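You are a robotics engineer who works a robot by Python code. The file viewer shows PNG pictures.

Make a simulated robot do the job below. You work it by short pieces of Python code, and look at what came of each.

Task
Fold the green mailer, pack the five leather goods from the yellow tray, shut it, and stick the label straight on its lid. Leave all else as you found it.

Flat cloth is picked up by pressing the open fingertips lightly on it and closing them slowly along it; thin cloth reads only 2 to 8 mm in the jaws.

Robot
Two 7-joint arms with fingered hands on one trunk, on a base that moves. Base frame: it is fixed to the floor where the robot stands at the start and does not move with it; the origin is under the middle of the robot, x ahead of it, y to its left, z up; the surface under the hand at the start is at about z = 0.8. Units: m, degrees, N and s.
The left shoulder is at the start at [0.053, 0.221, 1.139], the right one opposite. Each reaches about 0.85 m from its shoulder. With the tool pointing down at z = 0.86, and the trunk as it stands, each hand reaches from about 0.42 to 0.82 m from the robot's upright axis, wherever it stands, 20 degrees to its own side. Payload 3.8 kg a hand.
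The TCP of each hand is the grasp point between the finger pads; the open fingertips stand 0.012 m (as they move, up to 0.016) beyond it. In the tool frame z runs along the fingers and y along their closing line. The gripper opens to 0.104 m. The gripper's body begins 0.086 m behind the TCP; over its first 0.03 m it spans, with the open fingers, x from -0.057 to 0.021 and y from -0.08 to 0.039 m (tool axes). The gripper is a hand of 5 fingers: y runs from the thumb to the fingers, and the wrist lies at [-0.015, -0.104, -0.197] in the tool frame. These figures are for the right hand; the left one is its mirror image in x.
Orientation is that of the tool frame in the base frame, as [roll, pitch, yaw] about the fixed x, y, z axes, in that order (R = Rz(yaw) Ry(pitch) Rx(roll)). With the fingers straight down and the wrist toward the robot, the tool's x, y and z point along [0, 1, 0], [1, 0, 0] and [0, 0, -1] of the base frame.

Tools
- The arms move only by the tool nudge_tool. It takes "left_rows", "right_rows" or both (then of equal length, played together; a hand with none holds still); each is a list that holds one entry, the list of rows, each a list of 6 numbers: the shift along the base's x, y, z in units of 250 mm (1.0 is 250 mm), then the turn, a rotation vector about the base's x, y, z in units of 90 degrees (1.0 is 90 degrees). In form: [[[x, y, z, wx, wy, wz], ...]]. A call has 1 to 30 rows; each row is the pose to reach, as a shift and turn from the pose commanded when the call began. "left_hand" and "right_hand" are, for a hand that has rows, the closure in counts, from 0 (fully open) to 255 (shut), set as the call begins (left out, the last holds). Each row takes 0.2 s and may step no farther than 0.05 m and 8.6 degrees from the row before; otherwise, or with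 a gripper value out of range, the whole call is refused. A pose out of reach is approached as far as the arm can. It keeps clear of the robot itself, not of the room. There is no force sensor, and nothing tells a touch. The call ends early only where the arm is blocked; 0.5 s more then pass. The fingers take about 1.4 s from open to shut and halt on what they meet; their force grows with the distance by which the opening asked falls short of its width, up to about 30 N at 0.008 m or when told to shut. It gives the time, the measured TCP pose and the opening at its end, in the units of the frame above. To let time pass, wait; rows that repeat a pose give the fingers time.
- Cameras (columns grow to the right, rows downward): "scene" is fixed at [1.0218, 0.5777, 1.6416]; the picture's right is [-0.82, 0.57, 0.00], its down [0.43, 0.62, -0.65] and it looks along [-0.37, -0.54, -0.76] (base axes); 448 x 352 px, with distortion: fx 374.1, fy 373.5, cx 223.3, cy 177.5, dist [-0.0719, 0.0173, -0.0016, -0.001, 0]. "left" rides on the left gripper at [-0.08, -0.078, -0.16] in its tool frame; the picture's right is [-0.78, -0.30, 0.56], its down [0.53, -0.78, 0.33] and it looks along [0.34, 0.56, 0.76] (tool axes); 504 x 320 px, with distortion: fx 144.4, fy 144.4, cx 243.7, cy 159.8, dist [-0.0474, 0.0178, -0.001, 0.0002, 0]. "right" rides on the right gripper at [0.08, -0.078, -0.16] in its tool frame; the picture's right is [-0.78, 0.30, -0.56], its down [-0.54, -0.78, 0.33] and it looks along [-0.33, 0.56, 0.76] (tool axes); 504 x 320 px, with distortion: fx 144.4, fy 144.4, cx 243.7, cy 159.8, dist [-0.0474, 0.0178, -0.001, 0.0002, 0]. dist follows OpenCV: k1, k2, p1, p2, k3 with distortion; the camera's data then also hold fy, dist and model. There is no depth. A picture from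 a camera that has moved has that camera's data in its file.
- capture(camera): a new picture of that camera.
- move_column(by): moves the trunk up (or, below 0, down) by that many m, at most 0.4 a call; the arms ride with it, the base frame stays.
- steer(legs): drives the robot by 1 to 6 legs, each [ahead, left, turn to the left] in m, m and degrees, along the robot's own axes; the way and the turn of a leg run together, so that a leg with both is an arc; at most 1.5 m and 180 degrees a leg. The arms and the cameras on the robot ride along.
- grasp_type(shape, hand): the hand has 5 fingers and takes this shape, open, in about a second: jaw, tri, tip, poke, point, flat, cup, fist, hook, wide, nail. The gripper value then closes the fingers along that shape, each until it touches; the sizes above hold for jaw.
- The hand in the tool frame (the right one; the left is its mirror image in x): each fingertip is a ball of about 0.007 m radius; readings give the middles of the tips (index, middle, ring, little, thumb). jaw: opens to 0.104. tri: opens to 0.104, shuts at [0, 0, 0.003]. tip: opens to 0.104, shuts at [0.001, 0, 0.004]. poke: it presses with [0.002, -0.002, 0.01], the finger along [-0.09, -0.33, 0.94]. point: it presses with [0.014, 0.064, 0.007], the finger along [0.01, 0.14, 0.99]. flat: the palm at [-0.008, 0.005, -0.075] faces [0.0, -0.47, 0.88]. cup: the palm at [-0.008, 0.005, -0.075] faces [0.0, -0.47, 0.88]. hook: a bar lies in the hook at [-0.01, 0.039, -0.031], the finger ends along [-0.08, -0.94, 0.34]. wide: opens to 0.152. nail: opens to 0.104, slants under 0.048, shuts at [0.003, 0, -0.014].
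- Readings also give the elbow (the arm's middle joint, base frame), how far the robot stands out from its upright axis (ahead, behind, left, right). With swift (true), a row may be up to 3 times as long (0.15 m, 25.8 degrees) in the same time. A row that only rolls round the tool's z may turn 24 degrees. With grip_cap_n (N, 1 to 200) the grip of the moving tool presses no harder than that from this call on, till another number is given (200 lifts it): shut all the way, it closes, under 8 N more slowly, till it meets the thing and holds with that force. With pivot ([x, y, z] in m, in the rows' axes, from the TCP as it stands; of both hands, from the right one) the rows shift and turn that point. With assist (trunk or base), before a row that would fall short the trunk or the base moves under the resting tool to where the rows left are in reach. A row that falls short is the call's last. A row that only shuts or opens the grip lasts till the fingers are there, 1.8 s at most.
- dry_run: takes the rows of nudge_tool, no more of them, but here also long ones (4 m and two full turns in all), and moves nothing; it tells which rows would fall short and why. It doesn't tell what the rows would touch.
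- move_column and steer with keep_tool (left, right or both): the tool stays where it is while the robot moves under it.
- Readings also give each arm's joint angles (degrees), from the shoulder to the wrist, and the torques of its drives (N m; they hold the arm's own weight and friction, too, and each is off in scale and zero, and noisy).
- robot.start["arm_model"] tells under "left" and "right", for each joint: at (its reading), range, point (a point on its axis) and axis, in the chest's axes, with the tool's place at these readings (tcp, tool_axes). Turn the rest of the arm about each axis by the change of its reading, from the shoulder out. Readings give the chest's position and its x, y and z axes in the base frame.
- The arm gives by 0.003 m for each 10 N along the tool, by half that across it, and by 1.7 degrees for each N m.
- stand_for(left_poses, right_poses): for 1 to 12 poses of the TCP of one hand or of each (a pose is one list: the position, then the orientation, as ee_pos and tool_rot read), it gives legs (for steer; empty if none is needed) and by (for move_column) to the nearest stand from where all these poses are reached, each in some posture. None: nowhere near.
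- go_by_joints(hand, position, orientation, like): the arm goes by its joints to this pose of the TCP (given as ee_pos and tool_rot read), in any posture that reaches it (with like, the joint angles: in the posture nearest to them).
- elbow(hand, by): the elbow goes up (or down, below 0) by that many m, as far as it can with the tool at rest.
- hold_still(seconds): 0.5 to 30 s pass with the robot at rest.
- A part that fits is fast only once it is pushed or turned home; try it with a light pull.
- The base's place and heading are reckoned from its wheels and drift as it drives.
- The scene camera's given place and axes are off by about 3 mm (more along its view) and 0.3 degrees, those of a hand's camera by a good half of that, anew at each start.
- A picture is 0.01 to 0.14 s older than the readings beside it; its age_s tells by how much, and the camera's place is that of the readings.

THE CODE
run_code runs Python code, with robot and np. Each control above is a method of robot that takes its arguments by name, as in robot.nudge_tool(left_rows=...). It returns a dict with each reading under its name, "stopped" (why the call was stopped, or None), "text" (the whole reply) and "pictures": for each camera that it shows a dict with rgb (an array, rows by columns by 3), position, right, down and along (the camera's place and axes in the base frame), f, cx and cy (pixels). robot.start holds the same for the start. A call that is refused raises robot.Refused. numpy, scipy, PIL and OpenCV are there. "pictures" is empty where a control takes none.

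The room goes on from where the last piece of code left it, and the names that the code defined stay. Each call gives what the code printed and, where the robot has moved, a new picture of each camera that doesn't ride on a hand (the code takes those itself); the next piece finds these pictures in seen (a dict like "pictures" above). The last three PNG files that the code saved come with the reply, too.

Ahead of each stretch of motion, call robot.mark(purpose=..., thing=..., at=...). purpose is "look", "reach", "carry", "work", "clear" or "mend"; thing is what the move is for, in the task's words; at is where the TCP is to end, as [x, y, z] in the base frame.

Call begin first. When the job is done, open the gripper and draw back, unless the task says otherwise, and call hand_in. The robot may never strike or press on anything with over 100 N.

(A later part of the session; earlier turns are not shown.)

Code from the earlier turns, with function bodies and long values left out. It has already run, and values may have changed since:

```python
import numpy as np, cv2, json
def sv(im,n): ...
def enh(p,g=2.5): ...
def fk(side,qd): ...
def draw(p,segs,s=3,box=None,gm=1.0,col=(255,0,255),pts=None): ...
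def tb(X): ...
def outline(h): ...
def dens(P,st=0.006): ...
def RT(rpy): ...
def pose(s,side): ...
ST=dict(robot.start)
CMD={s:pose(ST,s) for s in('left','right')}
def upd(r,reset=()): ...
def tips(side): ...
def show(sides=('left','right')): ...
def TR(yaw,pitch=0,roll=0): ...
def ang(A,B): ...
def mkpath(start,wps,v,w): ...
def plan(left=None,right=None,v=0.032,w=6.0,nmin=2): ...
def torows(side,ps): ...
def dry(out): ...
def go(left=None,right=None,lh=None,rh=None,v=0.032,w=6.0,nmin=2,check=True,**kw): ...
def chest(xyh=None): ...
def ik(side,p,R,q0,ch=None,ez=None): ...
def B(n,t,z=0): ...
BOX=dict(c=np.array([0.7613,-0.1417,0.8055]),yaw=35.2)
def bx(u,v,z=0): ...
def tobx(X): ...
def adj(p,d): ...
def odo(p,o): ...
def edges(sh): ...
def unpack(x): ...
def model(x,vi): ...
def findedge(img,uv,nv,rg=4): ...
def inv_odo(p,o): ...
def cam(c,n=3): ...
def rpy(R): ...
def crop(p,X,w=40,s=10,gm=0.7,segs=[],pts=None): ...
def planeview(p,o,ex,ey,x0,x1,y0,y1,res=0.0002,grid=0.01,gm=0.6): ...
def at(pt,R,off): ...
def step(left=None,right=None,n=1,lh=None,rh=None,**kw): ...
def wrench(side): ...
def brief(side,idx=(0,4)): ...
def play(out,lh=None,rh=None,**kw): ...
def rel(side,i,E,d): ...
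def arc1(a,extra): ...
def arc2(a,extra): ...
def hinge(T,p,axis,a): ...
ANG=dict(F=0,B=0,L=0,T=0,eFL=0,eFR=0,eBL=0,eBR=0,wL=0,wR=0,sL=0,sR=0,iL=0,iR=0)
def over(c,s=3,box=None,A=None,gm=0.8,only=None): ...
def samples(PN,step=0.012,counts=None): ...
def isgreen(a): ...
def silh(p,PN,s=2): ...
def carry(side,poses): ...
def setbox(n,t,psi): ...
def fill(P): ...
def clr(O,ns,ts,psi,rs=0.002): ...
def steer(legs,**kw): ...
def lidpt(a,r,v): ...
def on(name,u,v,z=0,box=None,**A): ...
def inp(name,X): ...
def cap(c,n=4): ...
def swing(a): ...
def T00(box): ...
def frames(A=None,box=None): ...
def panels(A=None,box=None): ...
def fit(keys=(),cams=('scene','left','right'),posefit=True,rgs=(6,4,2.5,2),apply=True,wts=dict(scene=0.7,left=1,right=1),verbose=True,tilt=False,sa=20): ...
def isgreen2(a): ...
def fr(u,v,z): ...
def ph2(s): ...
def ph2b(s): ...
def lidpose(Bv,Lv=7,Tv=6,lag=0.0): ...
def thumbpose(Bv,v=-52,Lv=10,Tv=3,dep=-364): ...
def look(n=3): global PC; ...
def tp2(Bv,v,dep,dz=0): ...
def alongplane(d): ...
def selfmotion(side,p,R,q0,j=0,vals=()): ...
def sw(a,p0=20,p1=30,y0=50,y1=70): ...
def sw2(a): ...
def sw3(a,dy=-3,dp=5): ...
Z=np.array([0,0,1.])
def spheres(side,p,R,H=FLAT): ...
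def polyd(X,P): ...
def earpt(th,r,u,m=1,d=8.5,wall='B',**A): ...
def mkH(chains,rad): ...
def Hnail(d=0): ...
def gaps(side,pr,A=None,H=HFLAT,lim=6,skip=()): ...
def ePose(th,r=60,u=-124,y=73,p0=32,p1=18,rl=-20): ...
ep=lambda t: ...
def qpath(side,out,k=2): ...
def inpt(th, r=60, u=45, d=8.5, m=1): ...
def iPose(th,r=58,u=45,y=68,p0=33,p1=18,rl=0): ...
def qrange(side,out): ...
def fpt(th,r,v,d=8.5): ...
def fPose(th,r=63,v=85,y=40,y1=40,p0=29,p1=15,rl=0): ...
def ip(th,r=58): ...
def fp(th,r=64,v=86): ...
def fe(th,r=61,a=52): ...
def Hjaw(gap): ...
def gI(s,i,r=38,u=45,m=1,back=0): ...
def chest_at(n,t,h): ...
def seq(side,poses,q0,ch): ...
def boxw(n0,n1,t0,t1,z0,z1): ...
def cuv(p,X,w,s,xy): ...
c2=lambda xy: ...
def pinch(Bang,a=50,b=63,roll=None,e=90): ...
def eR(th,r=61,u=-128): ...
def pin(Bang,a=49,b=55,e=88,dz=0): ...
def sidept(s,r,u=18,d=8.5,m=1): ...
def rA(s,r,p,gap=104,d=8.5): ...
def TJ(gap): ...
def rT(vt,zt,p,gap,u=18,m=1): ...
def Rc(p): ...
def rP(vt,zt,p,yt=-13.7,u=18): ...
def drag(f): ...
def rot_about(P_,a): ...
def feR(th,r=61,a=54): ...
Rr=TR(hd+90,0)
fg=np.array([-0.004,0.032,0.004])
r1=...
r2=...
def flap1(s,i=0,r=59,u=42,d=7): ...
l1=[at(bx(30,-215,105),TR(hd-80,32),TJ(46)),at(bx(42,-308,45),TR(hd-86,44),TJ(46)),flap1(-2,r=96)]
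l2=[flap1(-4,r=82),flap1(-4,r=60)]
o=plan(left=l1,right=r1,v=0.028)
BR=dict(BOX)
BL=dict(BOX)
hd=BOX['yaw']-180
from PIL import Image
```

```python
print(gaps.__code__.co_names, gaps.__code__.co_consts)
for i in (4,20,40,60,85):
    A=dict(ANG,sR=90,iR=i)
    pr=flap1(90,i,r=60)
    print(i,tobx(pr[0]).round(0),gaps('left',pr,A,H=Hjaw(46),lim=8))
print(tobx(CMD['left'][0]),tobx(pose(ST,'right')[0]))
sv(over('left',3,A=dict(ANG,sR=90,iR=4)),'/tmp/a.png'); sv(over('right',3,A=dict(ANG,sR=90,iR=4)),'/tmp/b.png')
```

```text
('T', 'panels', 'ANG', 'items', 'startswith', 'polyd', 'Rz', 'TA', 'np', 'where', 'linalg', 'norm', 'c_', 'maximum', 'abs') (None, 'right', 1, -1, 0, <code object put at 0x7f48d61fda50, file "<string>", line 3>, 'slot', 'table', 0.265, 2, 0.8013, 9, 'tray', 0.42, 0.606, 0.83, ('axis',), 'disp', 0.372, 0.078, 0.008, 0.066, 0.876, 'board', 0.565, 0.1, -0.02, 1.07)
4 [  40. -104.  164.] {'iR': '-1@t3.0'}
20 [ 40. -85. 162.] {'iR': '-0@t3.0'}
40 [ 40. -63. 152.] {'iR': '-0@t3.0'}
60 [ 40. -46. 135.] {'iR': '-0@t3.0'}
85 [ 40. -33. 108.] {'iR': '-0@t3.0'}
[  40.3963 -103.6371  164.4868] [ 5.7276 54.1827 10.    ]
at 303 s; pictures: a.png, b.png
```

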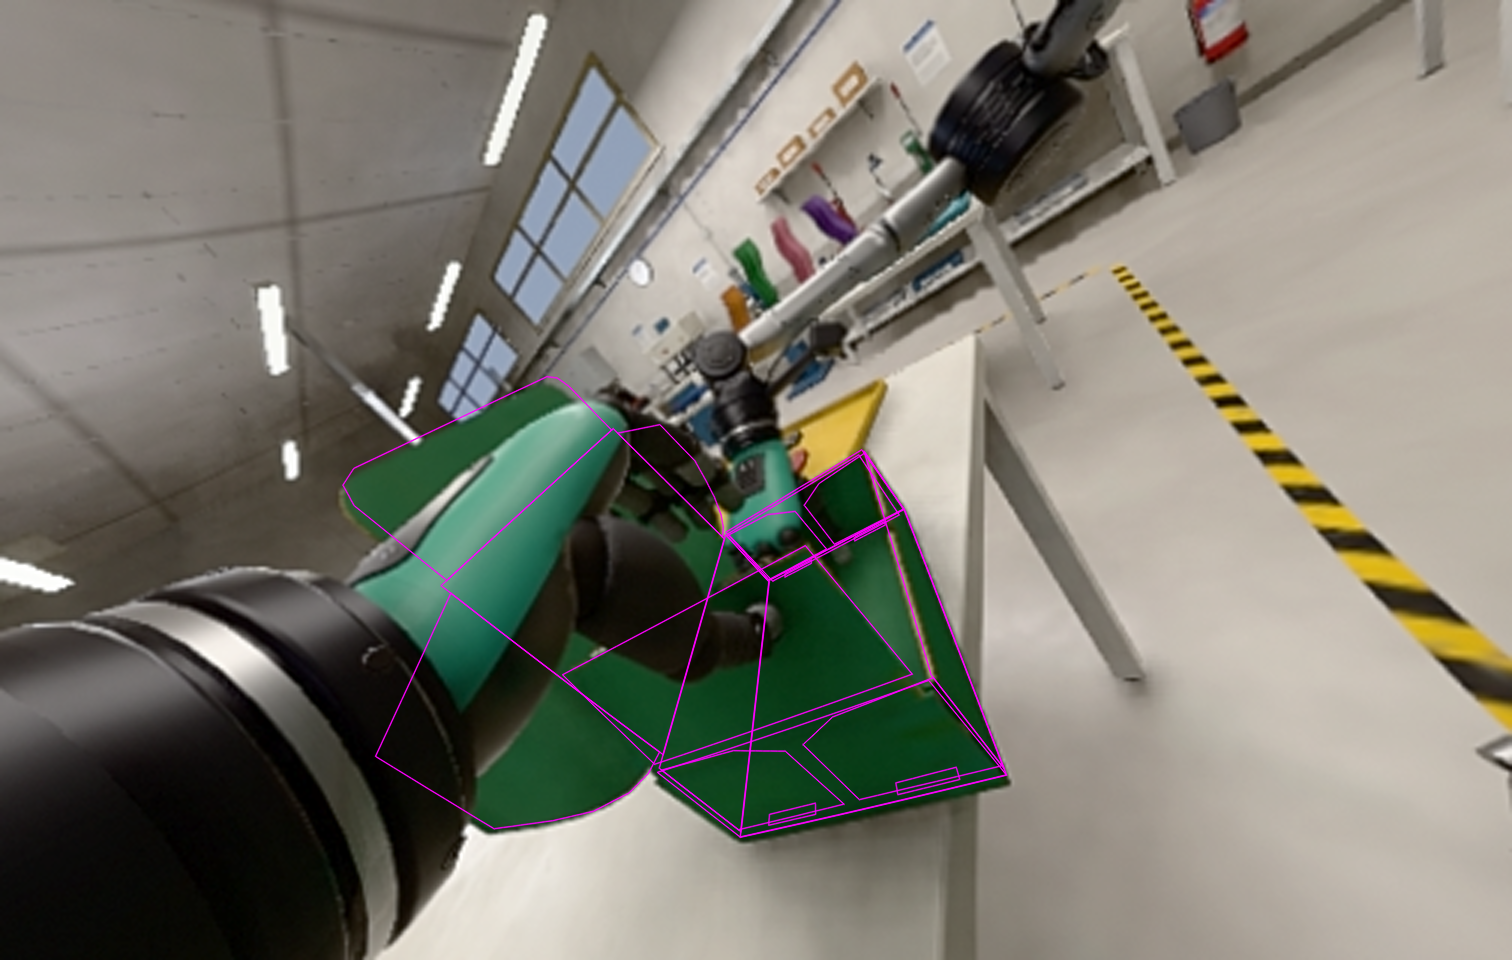

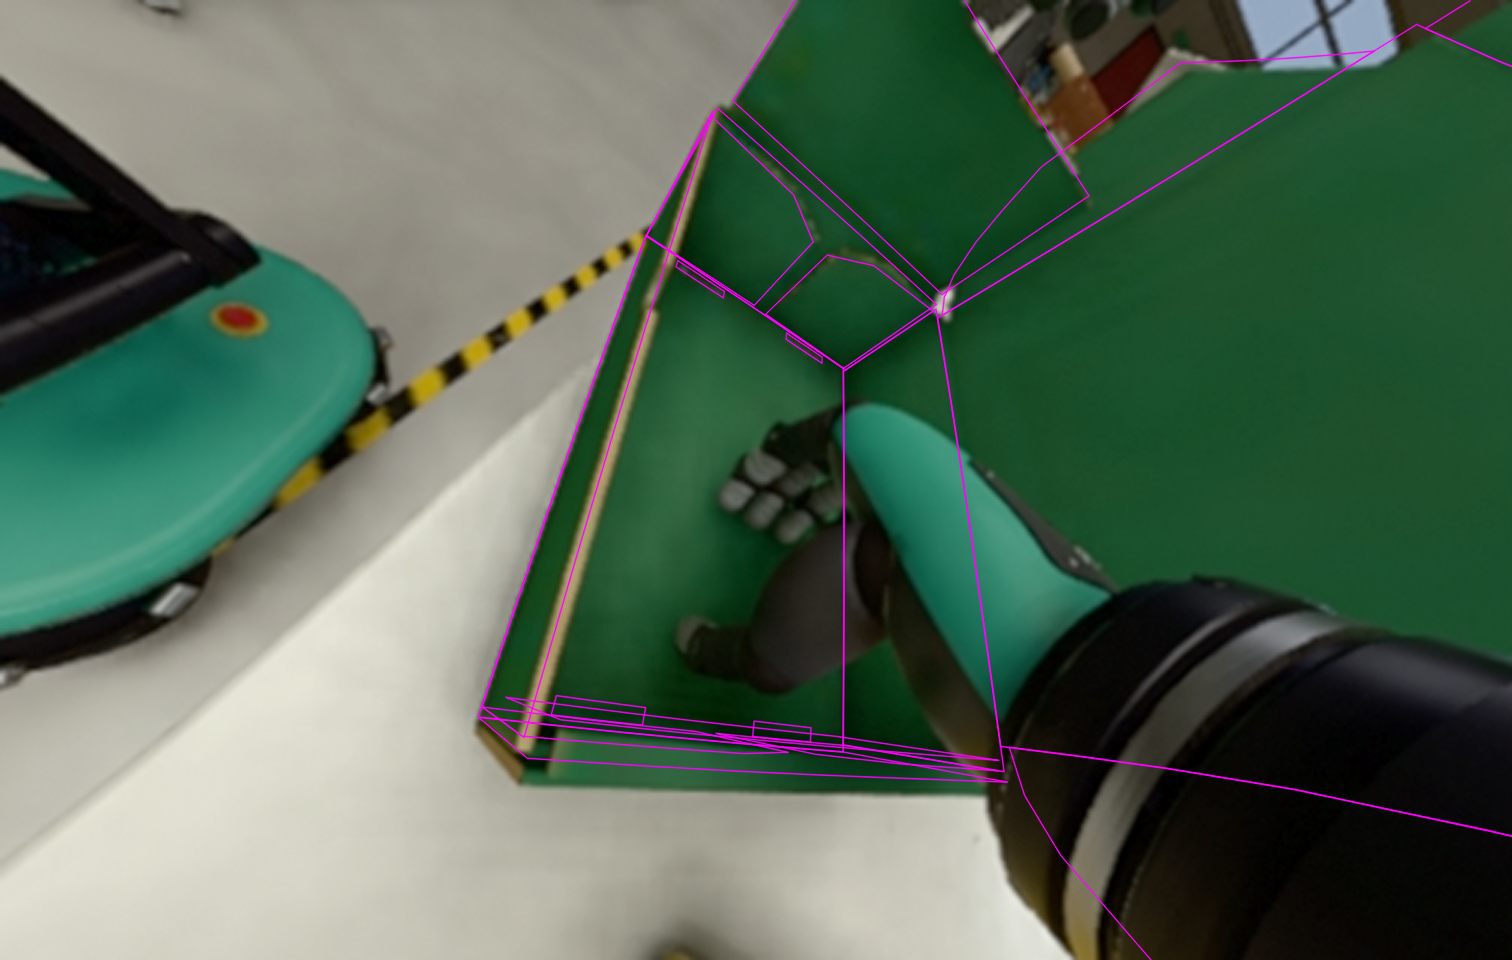

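```python
def hpts(side,pr,H):
    P=H[0].copy()
    if side=='left': P=P*np.array([-1,1,1])
    return pr[0]+P@pr[1].T,H[1]
def hh(prl,prr,Hl,Hr):
    a,ra=hpts('left',prl,Hl); b,rb=hpts('right',prr,Hr)
    D=np.linalg.norm(a[:,None]-b[None],axis=2)-ra[:,None]-rb[None]
    i,j=np.unravel_index(D.argmin(),D.shape); return round(D.min()*1000,1),Hl[2][i],Hr[2][j]
for i in (40,60,85):
    print(i,hh(flap1(90,i,r=60),pose(ST,'right'),Hjaw(46),Hjaw(50)))
robot.mark(purpose='work',thing='green mailer: inner wall',at=list(map(float,flap1(90,45,r=60)[0])))
ok=go(left=[flap1(90,i,r=60) for i in (15,30,45)],v=0.014,w=4)
brief('left');brief('right')
look(); A=dict(ANG,sR=90,iR=45)
sv(over('left',2,A=A),'/tmp/a.png'); sv(over('right',2,A=A),'/tmp/b.png')
```

```text
40 (np.float64(84.8), 'm3.0', 'P0.2')
60 (np.float64(60.0), 'm3.0', 'P0.2')
85 (np.float64(36.1), 'm3.0', 'i0.2')
dry(5 rows): every row is in reach
left z 0.9512 err [-1.3 -0.3  0.3] deg 0.2 F [-6.9  4.9 22.4] tips [[-5.5, 30.2, 3.0], [0.4, -32.5, 2.4]]
right z 0.8130 err [2.6 1.5 9. ] deg 0.6 F [ 2.1 -1.9  7.2] tips [[6.4, 33.2, 2.8], [0.5, -33.8, 3.1]]
at 305 s; pictures: scene, a.png, b.png
```

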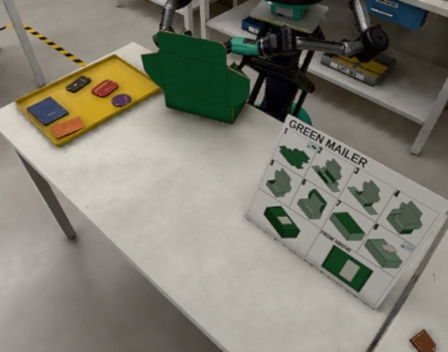

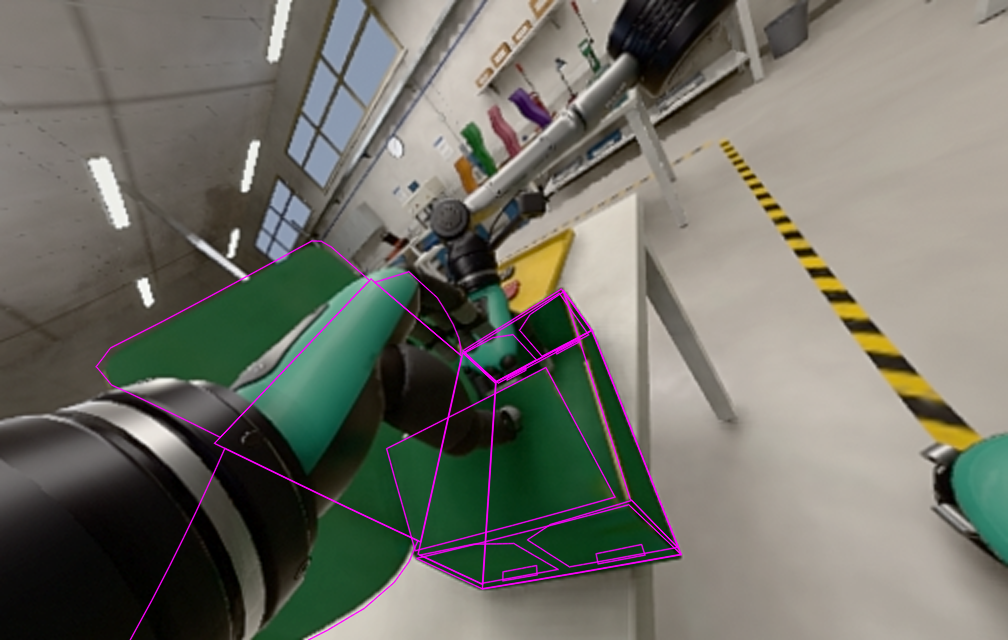

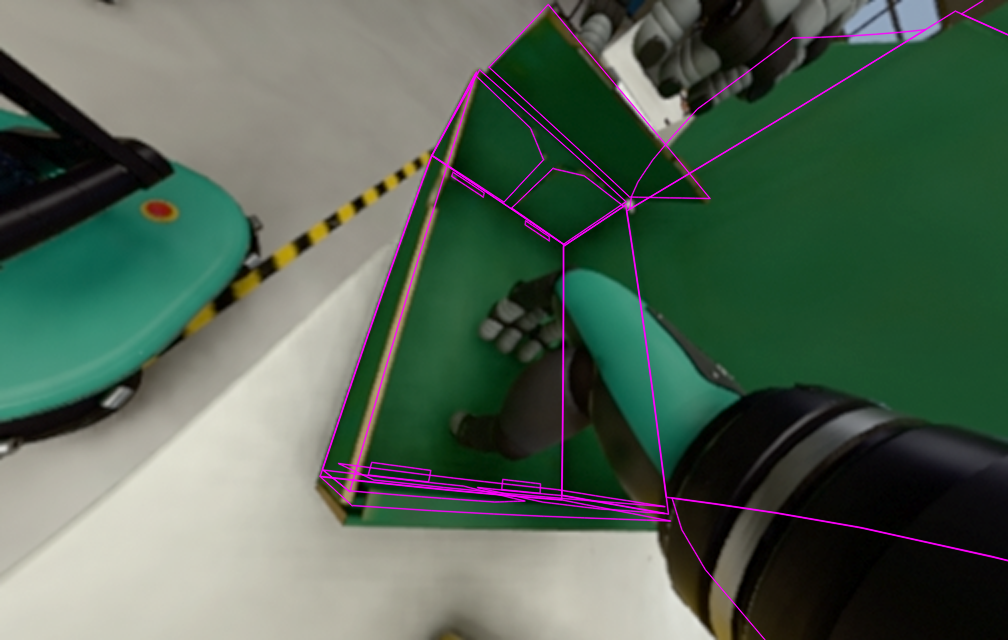

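```python
robot.mark(purpose='work',thing='green mailer: inner wall',at=list(map(float,flap1(90,90,r=60)[0])))
ok=go(left=[flap1(90,i,r=60) for i in (60,75,90)],v=0.014,w=4)
brief('left');brief('right')
look(); A=dict(ANG,sR=90,iR=90)
sv(over('left',2,A=A),'/tmp/a.png'); sv(over('right',2,A=A),'/tmp/b.png')
```

```text
dry(5 rows): every row is in reach
left z 0.9065 err [0.5 0.3 1. ] deg 0.1 F [-7.8  7.9 22.1] tips [[-5.5, 30.2, 3.0], [-1.4, -28.8, 2.5]]
right z 0.8148 err [ 2.2  2.  10.8] deg 0.8 F [ 1.1 -3.3  7.4] tips [[6.5, 32.8, 4.2], [0.1, -33.3, 3.5]]
at 306 s; pictures: scene, a.png, b.png
```

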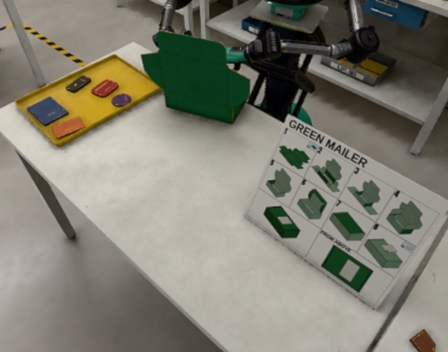

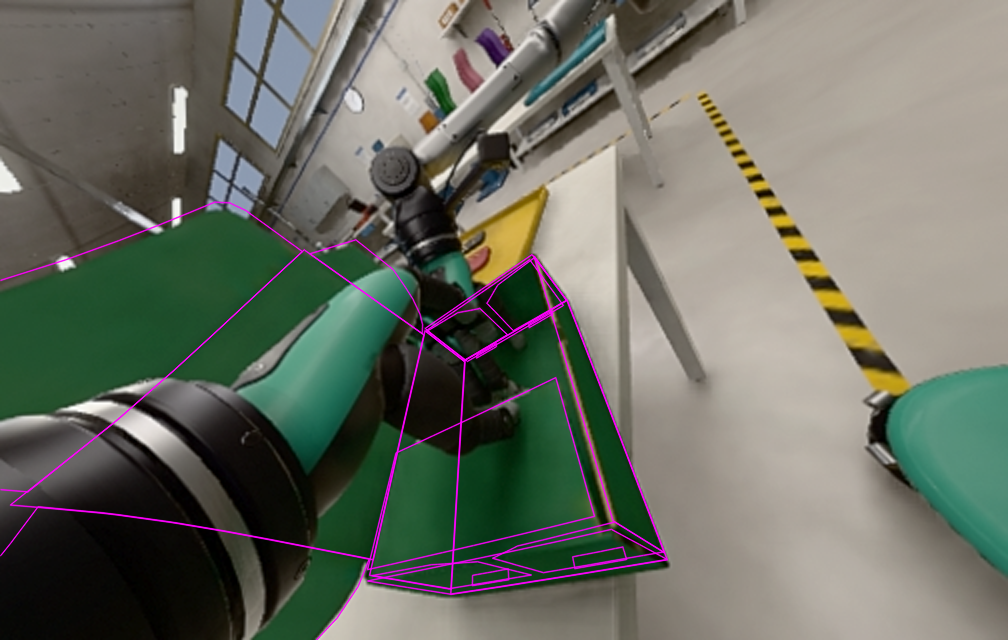

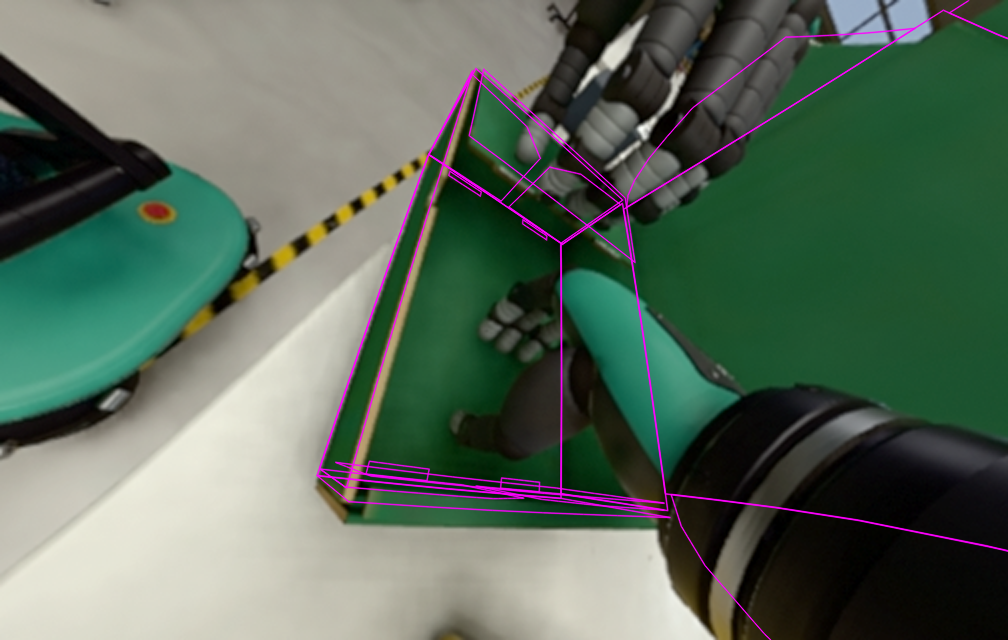

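```python
def lT(vt,zt,p,gap,u=18,dy=0): return at(bx(u,-vt,zt),TR(hd-90+dy,p),TJ(gap))
def lP(vt,zt,p,yt=-13.7,u=18): return at(bx(u,-vt,zt),TR(hd-90,p),np.array([0,yt/1000,0.002]))
def fl(s,i,p,r=60,u=42,d=7,dy=4): return at(on('iR',u,-(207.5+r),-d,sR=s,iR=i),TR(hd-90+dy,p),TJ(46))
back=[fl(90,70,27),fl(80,55,35),fl(62,47,44),fl(44,43,52),lT(235,108,55,46,u=30),lT(258,85,55,46,u=22)]
for pr,(s,i) in zip(back,[(90,70),(80,55),(62,47),(44,43),(40,43),(40,43)]):
    print(tobx(pr[0]+pr[1]@TJ(46)).round(0),tobx(pr[0]+pr[1]@np.array([0.011,0.030,0.004])).round(0),gaps('left',pr,dict(ANG,sR=s,iR=i),H=Hjaw(46),lim=15))
fw=[lT(245,50,55,46),lT(200,52,55,46),lT(160,56,55,46),lT(131,58,55,46),lT(128,58,46,46),lT(128,56,30,46),lT(129,50,15,46),lT(129,42,0,46)]
for pr in fw: print(tobx(pr[0]+pr[1]@np.array([0.011,0.030,0.004])).round(0),{k:v for k,v in gaps('left',pr,dict(ANG,sR=90,iR=90),H=Hjaw(46),lim=25).items() if k not in('sR','iR')})
dry(plan(left=back+fw,v=0.045,w=8))
```

```text
[ 42. -66. 109.] [ 27. -12. 136.] {'iR': '-0@t3.0'}
[ 42. -98. 129.] [ 27. -48. 163.] {'iR': '-0@t3.0'}
[  42. -148.  133.] [  28. -104.  175.] {'iR': '-0@t3.0'}
[  42. -192.  119.] [  28. -154.  166.] {'iR': '-1@t3.0'}
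[  30. -235.  108.] [  19. -199.  157.] {}
[  22. -258.   85.] [  11. -222.  134.] {}
[   7. -209.   99.] {}
[   7. -164.  101.] {}
[   7. -124.  105.] {}
[  7. -95. 107.] {'eFR': '3@t3.0', 'eBR': '18@t3.0'}
[  7. -85. 101.] {'eFR': '-1@t3.0', 'eBR': '17@t3.0'}
[  7. -75.  85.] {'eFR': '-1@t3.0', 'eBR': '17@t3.0'}
[  7. -70.  64.] {'eFR': '0@t3.0', 'eBR': '17@t3.0'}
[  7. -68.  40.] {'eFR': '0@t3.0', 'eBR': '17@t3.0'}
dry(17 rows): every row is in reach
at 306 s; pictures: scene
```

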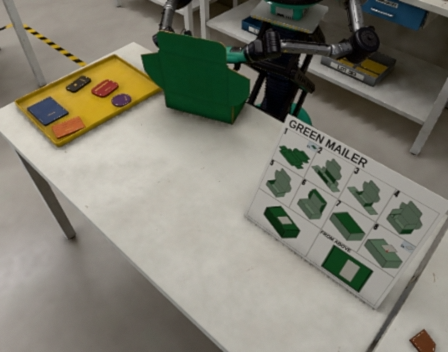

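```python
robot.mark(purpose='reach',thing='green mailer: inner wall',at=list(map(float,back[-2][0])))
ok=go(left=back[:-1],v=0.026,w=6)
brief('left');brief('right')
look(); ANG.update(sR=42,iR=43); b0=dict(BOX)
fit(['sR','iR'],cams=('scene','left'),posefit=False,rgs=(10,6,4,2.5))
sv(over('left',2),'/tmp/a.png'); sv(over('right',2),'/tmp/b.png'); sv(over('scene',5,(130,10,300,140)),'/tmp/c.png')
```

```text
dry(10 rows): every row is in reach
left z 0.9376 err [ 1.6  0.1 -0.1] deg 0.1 F [-10.7   8.6  20.7] tips [[-5.5, 30.2, 3.0], [0.1, -31.8, 3.9]]
right z 0.8148 err [ 2.1  2.1 10.8] deg 0.9 F [ 1.7 -2.7  6.5] tips [[6.5, 31.7, 4.4], [0.6, -32.0, 3.1]]
fit tbl [ 0.3622 -0.4292  0.803 ] psi 201.10 pitch 0.0 roll 0.0 {'sR': '44.0±0.5', 'iR': '44.7±2.8'} n [86, 77] med px 0.70
at 309 s; pictures: scene, a.png, b.png, c.png
```

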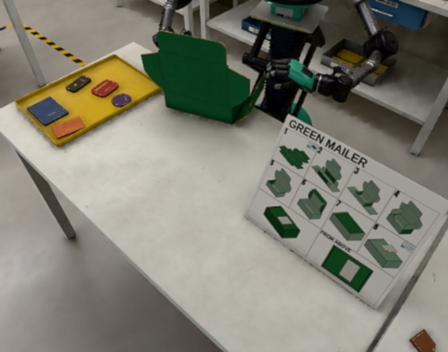

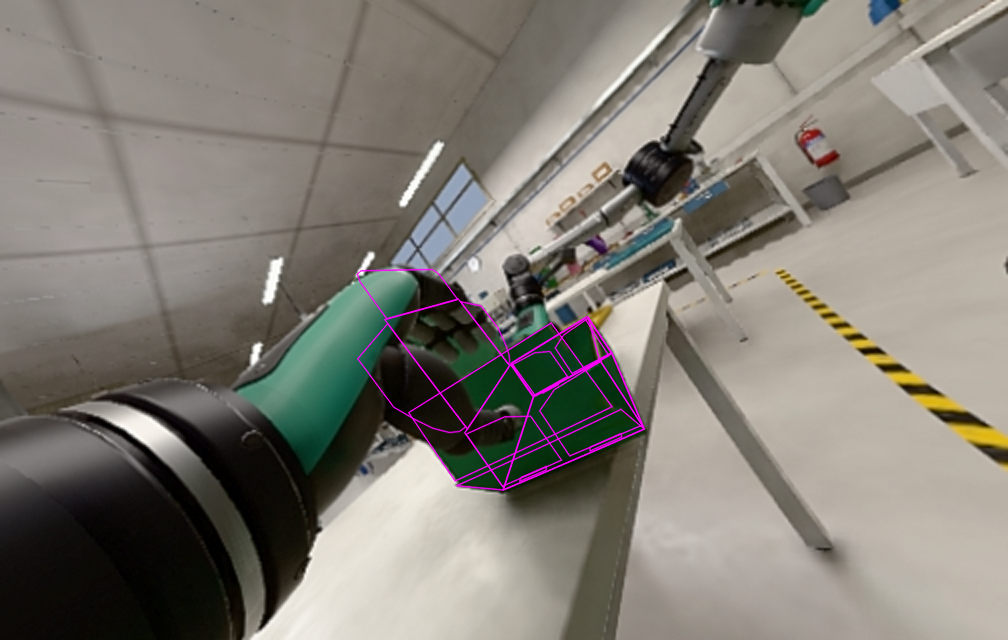

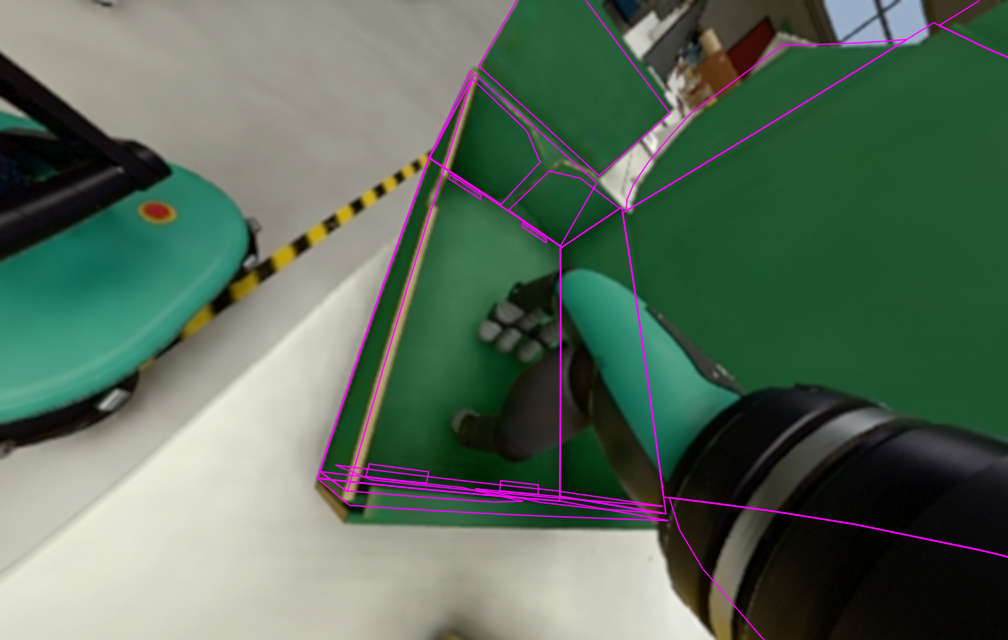

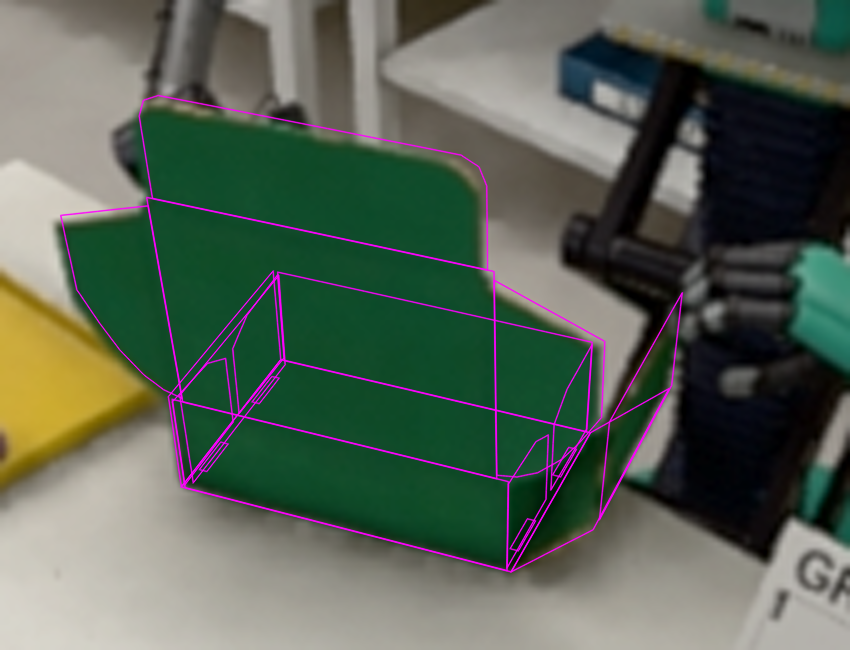

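```python
path=[lT(238,75,55,46,u=22),lT(230,54,55,46),lT(200,62,55,46),lT(165,67,55,46),lT(145,64,55,46),lT(133,60,55,46)]
for pr,(s,i) in zip(path,[(44,45),(44,45),(58,45),(75,45),(85,47),(90,50)]):
    print(tobx(pr[0]+pr[1]@np.array([0.011,0.030,0.004])).round(0),gaps('left',pr,dict(ANG,sR=s,iR=i),H=Hjaw(46),lim=15))
robot.mark(purpose='work',thing='green mailer: side wall and inner wall',at=list(map(float,path[-1][0])))
ok=go(left=path,v=0.018,w=5)
brief('left');brief('right')
look(); ANG.update(sR=89,iR=52)
fit(['sR','iR'],cams=('left','right'),posefit=False,rgs=(6,4,2.5))
sv(over('left',2),'/tmp/a.png'); sv(over('right',2),'/tmp/b.png')
```

```text
[  11. -202.  124.] {'iR': '11@m3.0'}
[   7. -194.  103.] {'iR': '4@m3.0'}
[   7. -164.  111.] {'iR': '-0@m3.0'}
[   7. -129.  116.] {'sR': '15@t3.0', 'iR': '-2@m3.0'}
[   7. -109.  113.] {'sR': '8@t3.0', 'iR': '-2@m3.0'}
[  7. -97. 109.] {'eFR': '5@t3.0', 'sR': '2@t3.0', 'iR': '-3@m3.0'}
dry(10 rows): every row is in reach
left z 0.8897 err [ 0.6 -0.3  0. ] deg 0.4 F [-3.7  4.9 18.5] tips [[-5.5, 30.2, 3.0], [0.1, -31.8, 3.9]]
right z 0.8143 err [ 1.9  1.9 10.3] deg 0.8 F [ 0.8 -4.5  7.5] tips [[6.5, 31.7, 4.4], [0.3, -33.1, 2.9]]
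fit tbl [ 0.3622 -0.4292  0.803 ] psi 201.10 pitch 0.0 roll 0.0 {'sR': '86.9±0.5', 'iR': '58.7±0.7'} n [87, 68] med px 0.52
at 311 s; pictures: scene, a.png, b.png
```

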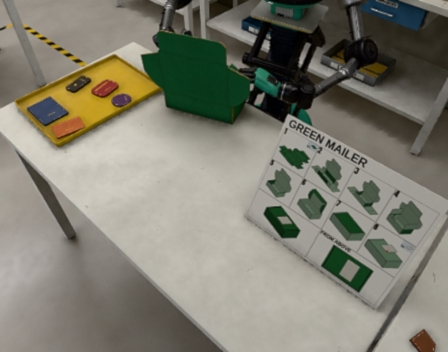

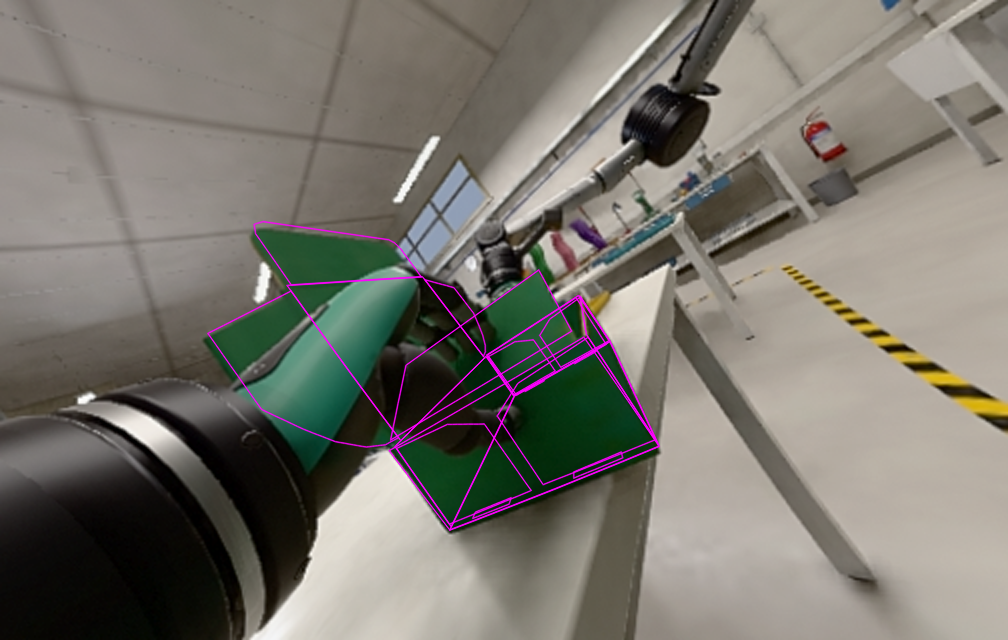

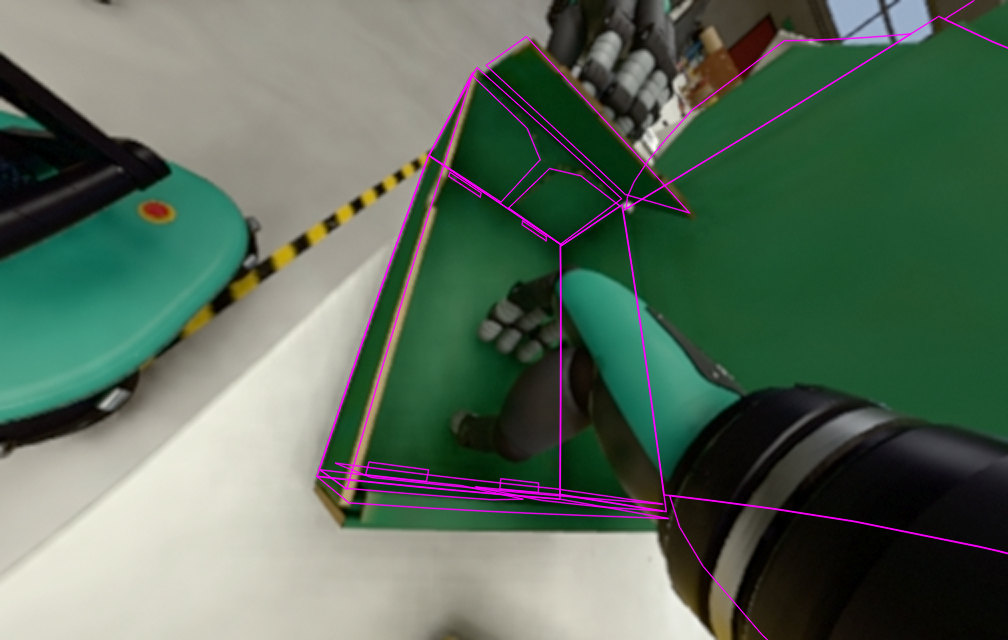

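```python
path=[lT(129.5,58,46,46),lT(128.5,56,30,46),lT(129,50,15,46),lT(129,42,0,46)]
robot.mark(purpose='work',thing='green mailer: inner wall',at=list(map(float,path[-1][0])))
ok=go(left=path,v=0.014,w=5.5,grip_cap_n=200)
brief('left');brief('right')
look(); ANG.update(sR=89,iR=135)
sv(over('left',2),'/tmp/a.png'); sv(over('right',3),'/tmp/b.png')
```

```text
dry(11 rows): every row is in reach
left z 0.8504 err [1.4 3.1 2.9] deg 0.4 F [-0.3  0.6 20.3] tips [[-5.8, 26.7, 4.3], [0.1, -31.8, 3.9]]
right z 0.8147 err [ 0.4  3.1 10.7] deg 0.6 F [ 1.3 -5.8  8.6] tips [[5.8, 32.8, 4.1], [0.1, -33.9, 3.5]]
at 314 s; pictures: scene, a.png, b.png
```

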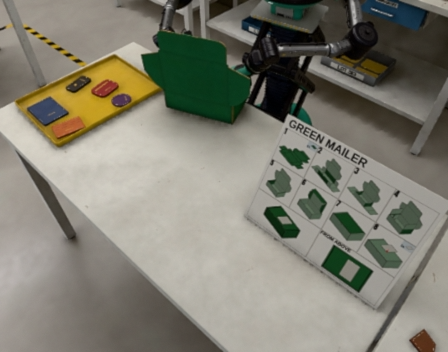

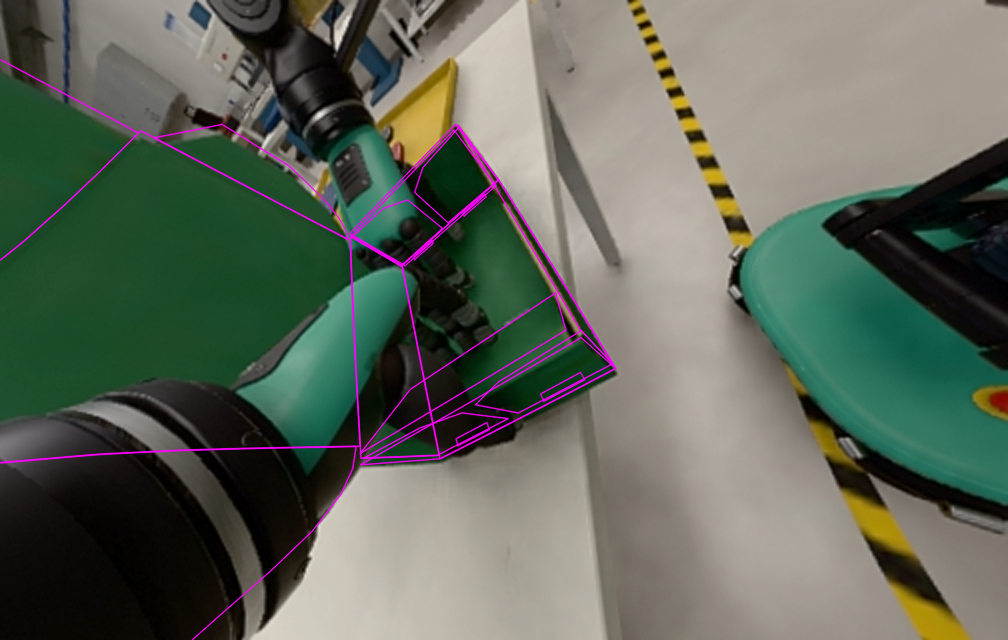

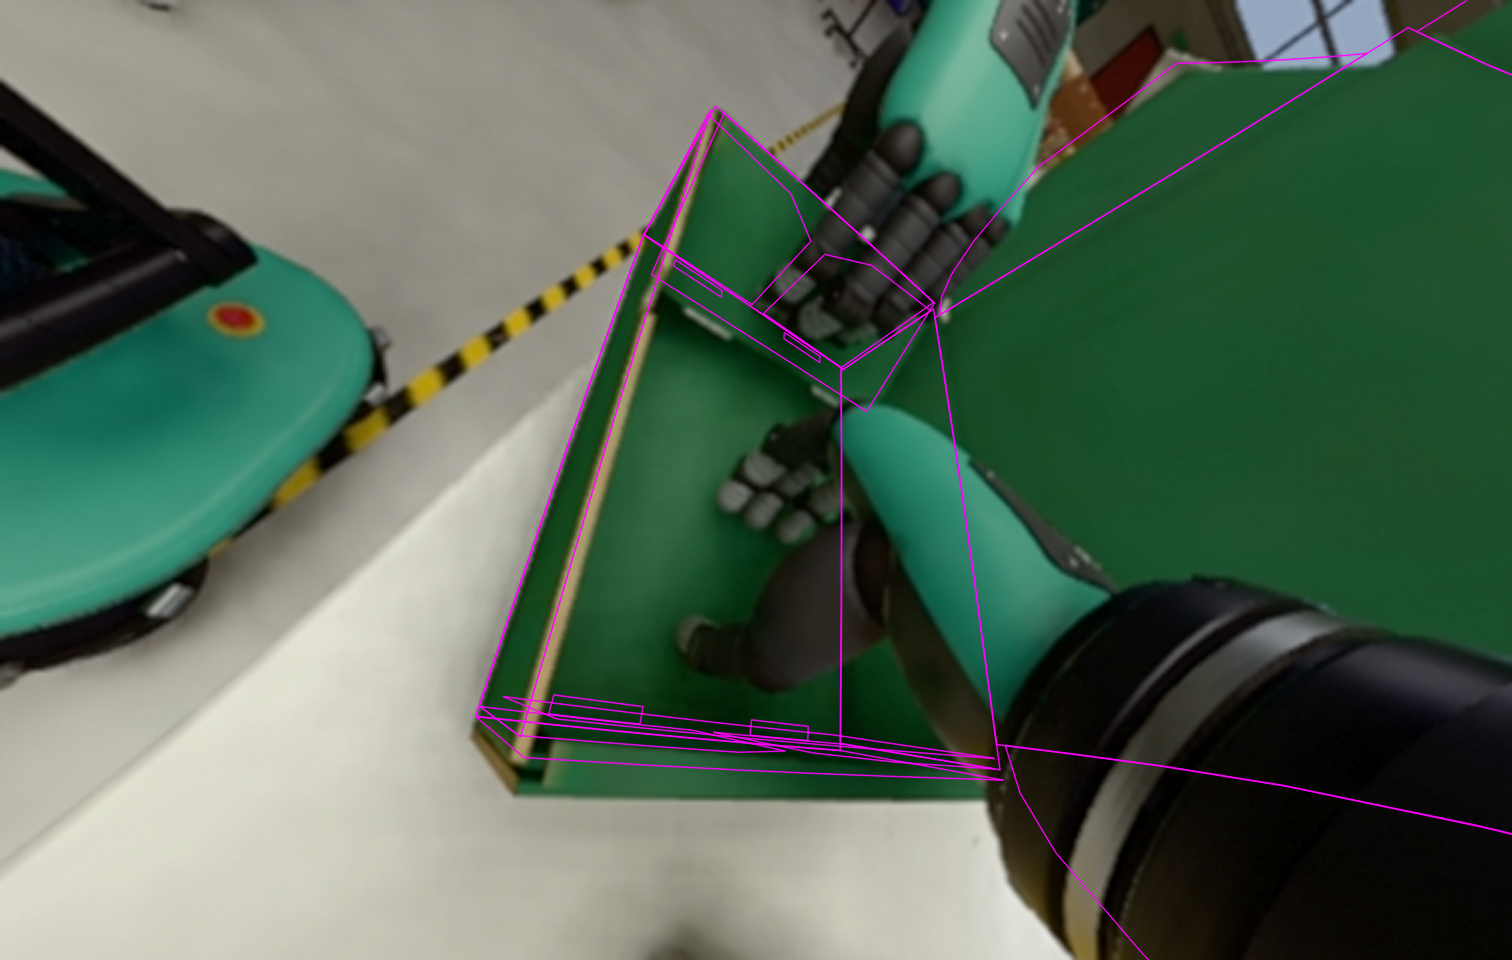

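```python
robot.mark(purpose='work',thing='green mailer: inner wall',at=list(map(float,lT(130,39,0,12)[0])))
for c,z in ((170,41),(198,40),(226,39)):
    gp=104*(1-c/255)
    go(left=[lT(130,z,0,gp)],lh=c,v=0.01,nmin=2,check=False)
    brief('left',(0,1,2,4))
brief('right')
look(); ANG.update(sR=89,iR=165)
sv(over('left',2),'/tmp/a.png'); sv(draw(enh(PC['right']),[],7,(170,10,350,150),0.8),'/tmp/b.png')
```

```text
left z 0.8489 err [0.8 3.4 2.4] deg 0.5 F [-0.2 -1.7 22.4] tips [[-6.0, 20.9, 3.5], [10.3, 21.9, 3.5], [26.3, 20.4, 0.0], [-0.5, -24.0, 1.9]]
left z 0.8471 err [0.2 2.8 1.6] deg 0.4 F [ 1.2 -2.3 21. ] tips [[-5.6, 14.2, 2.6], [11.2, 15.4, 2.2], [27.0, 15.2, -1.1], [0.2, -16.1, 2.3]]
left z 0.8471 err [1.6 0.9 2.6] deg 0.5 F [-3.1  2.1 20.5] tips [[-6.9, 12.4, 3.4], [11.0, 12.7, 2.1], [27.3, 13.2, -0.7], [-0.9, -13.3, 2.4]]
right z 0.8153 err [ 2.   1.4 11.3] deg 0.6 F [ 2.1 -2.4  8.4] tips [[5.3, 33.0, 4.2], [-1.4, -34.1, 2.7]]
at 317 s; pictures: scene, a.png, b.png
```

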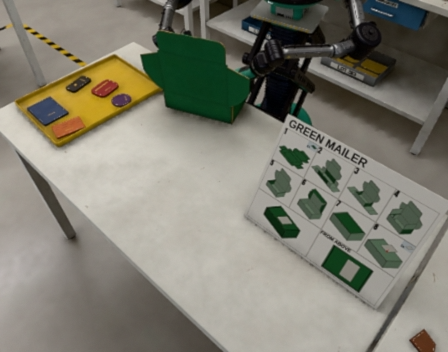

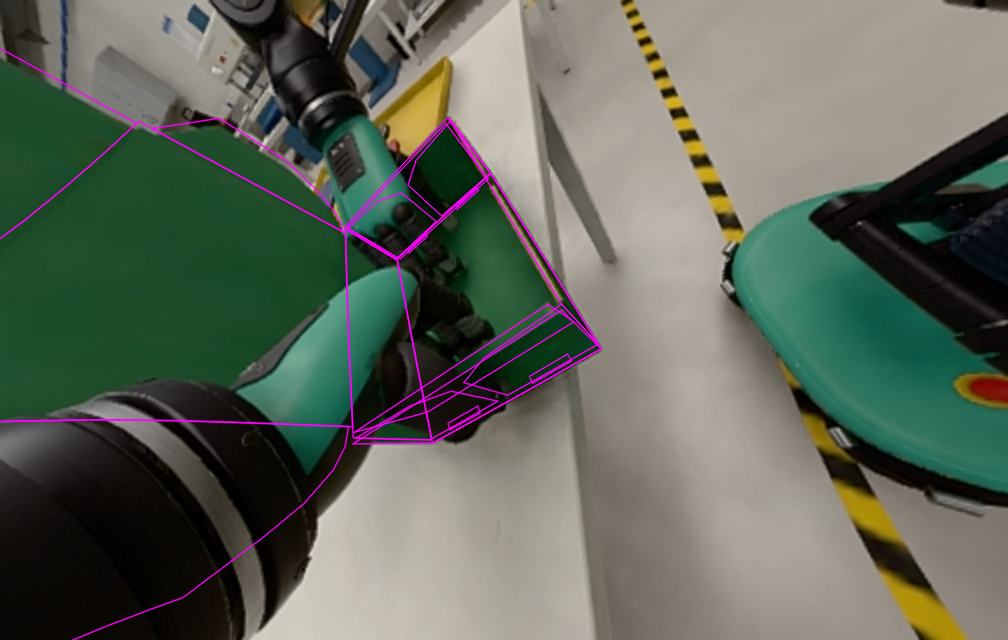

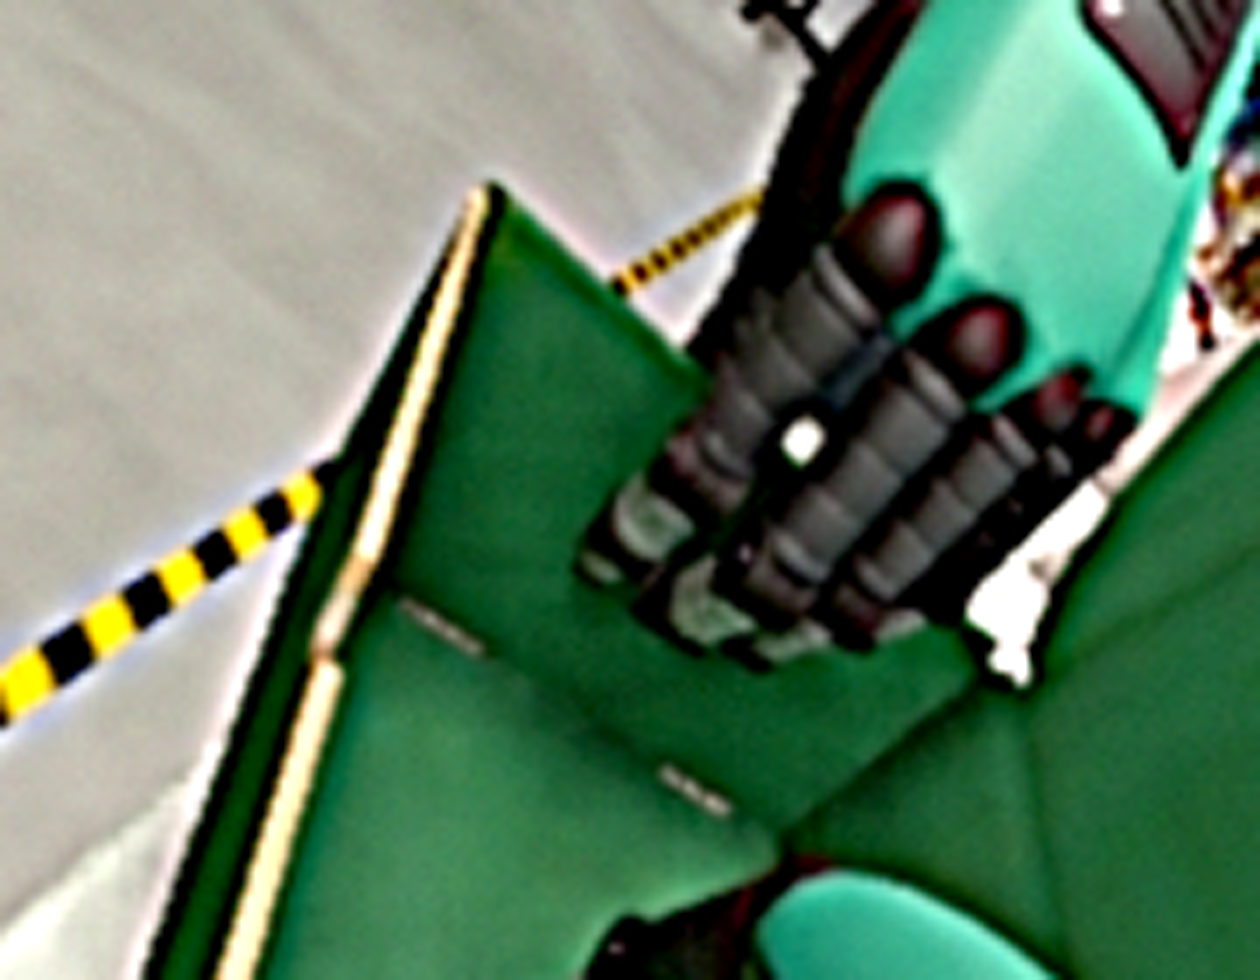

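```python
robot.mark(purpose='work',thing='green mailer: inner wall tabs',at=list(map(float,lP(130,39,20,-13.3)[0])))
go(left=[lP(130,39,10,-13.3),lP(130,39,20,-13.0)],lh=255,v=0.01,w=4,check=False,grip_cap_n=200)
brief('left',(0,1,2,4)); brief('right')
look()
sv(over('left',2),'/tmp/a.png'); sv(draw(enh(PC['right']),[],7,(170,10,350,150),0.8),'/tmp/b.png')
```

```text
left z 0.8480 err [-1.1  1.  -0.3] deg 0.8 F [-2.4  2.5 25.6] tips [[-4.4, 9.1, 2.8], [11.8, 10.2, 2.0], [26.6, 11.2, 0.6], [-0.2, -9.2, 0.5]]
right z 0.8155 err [ 2.3  1.3 11.5] deg 0.6 F [ 2.7 -2.1  7.9] tips [[6.6, 32.2, 4.1], [1.2, -32.2, 3.0]]
at 319 s; pictures: scene, a.png, b.png
```

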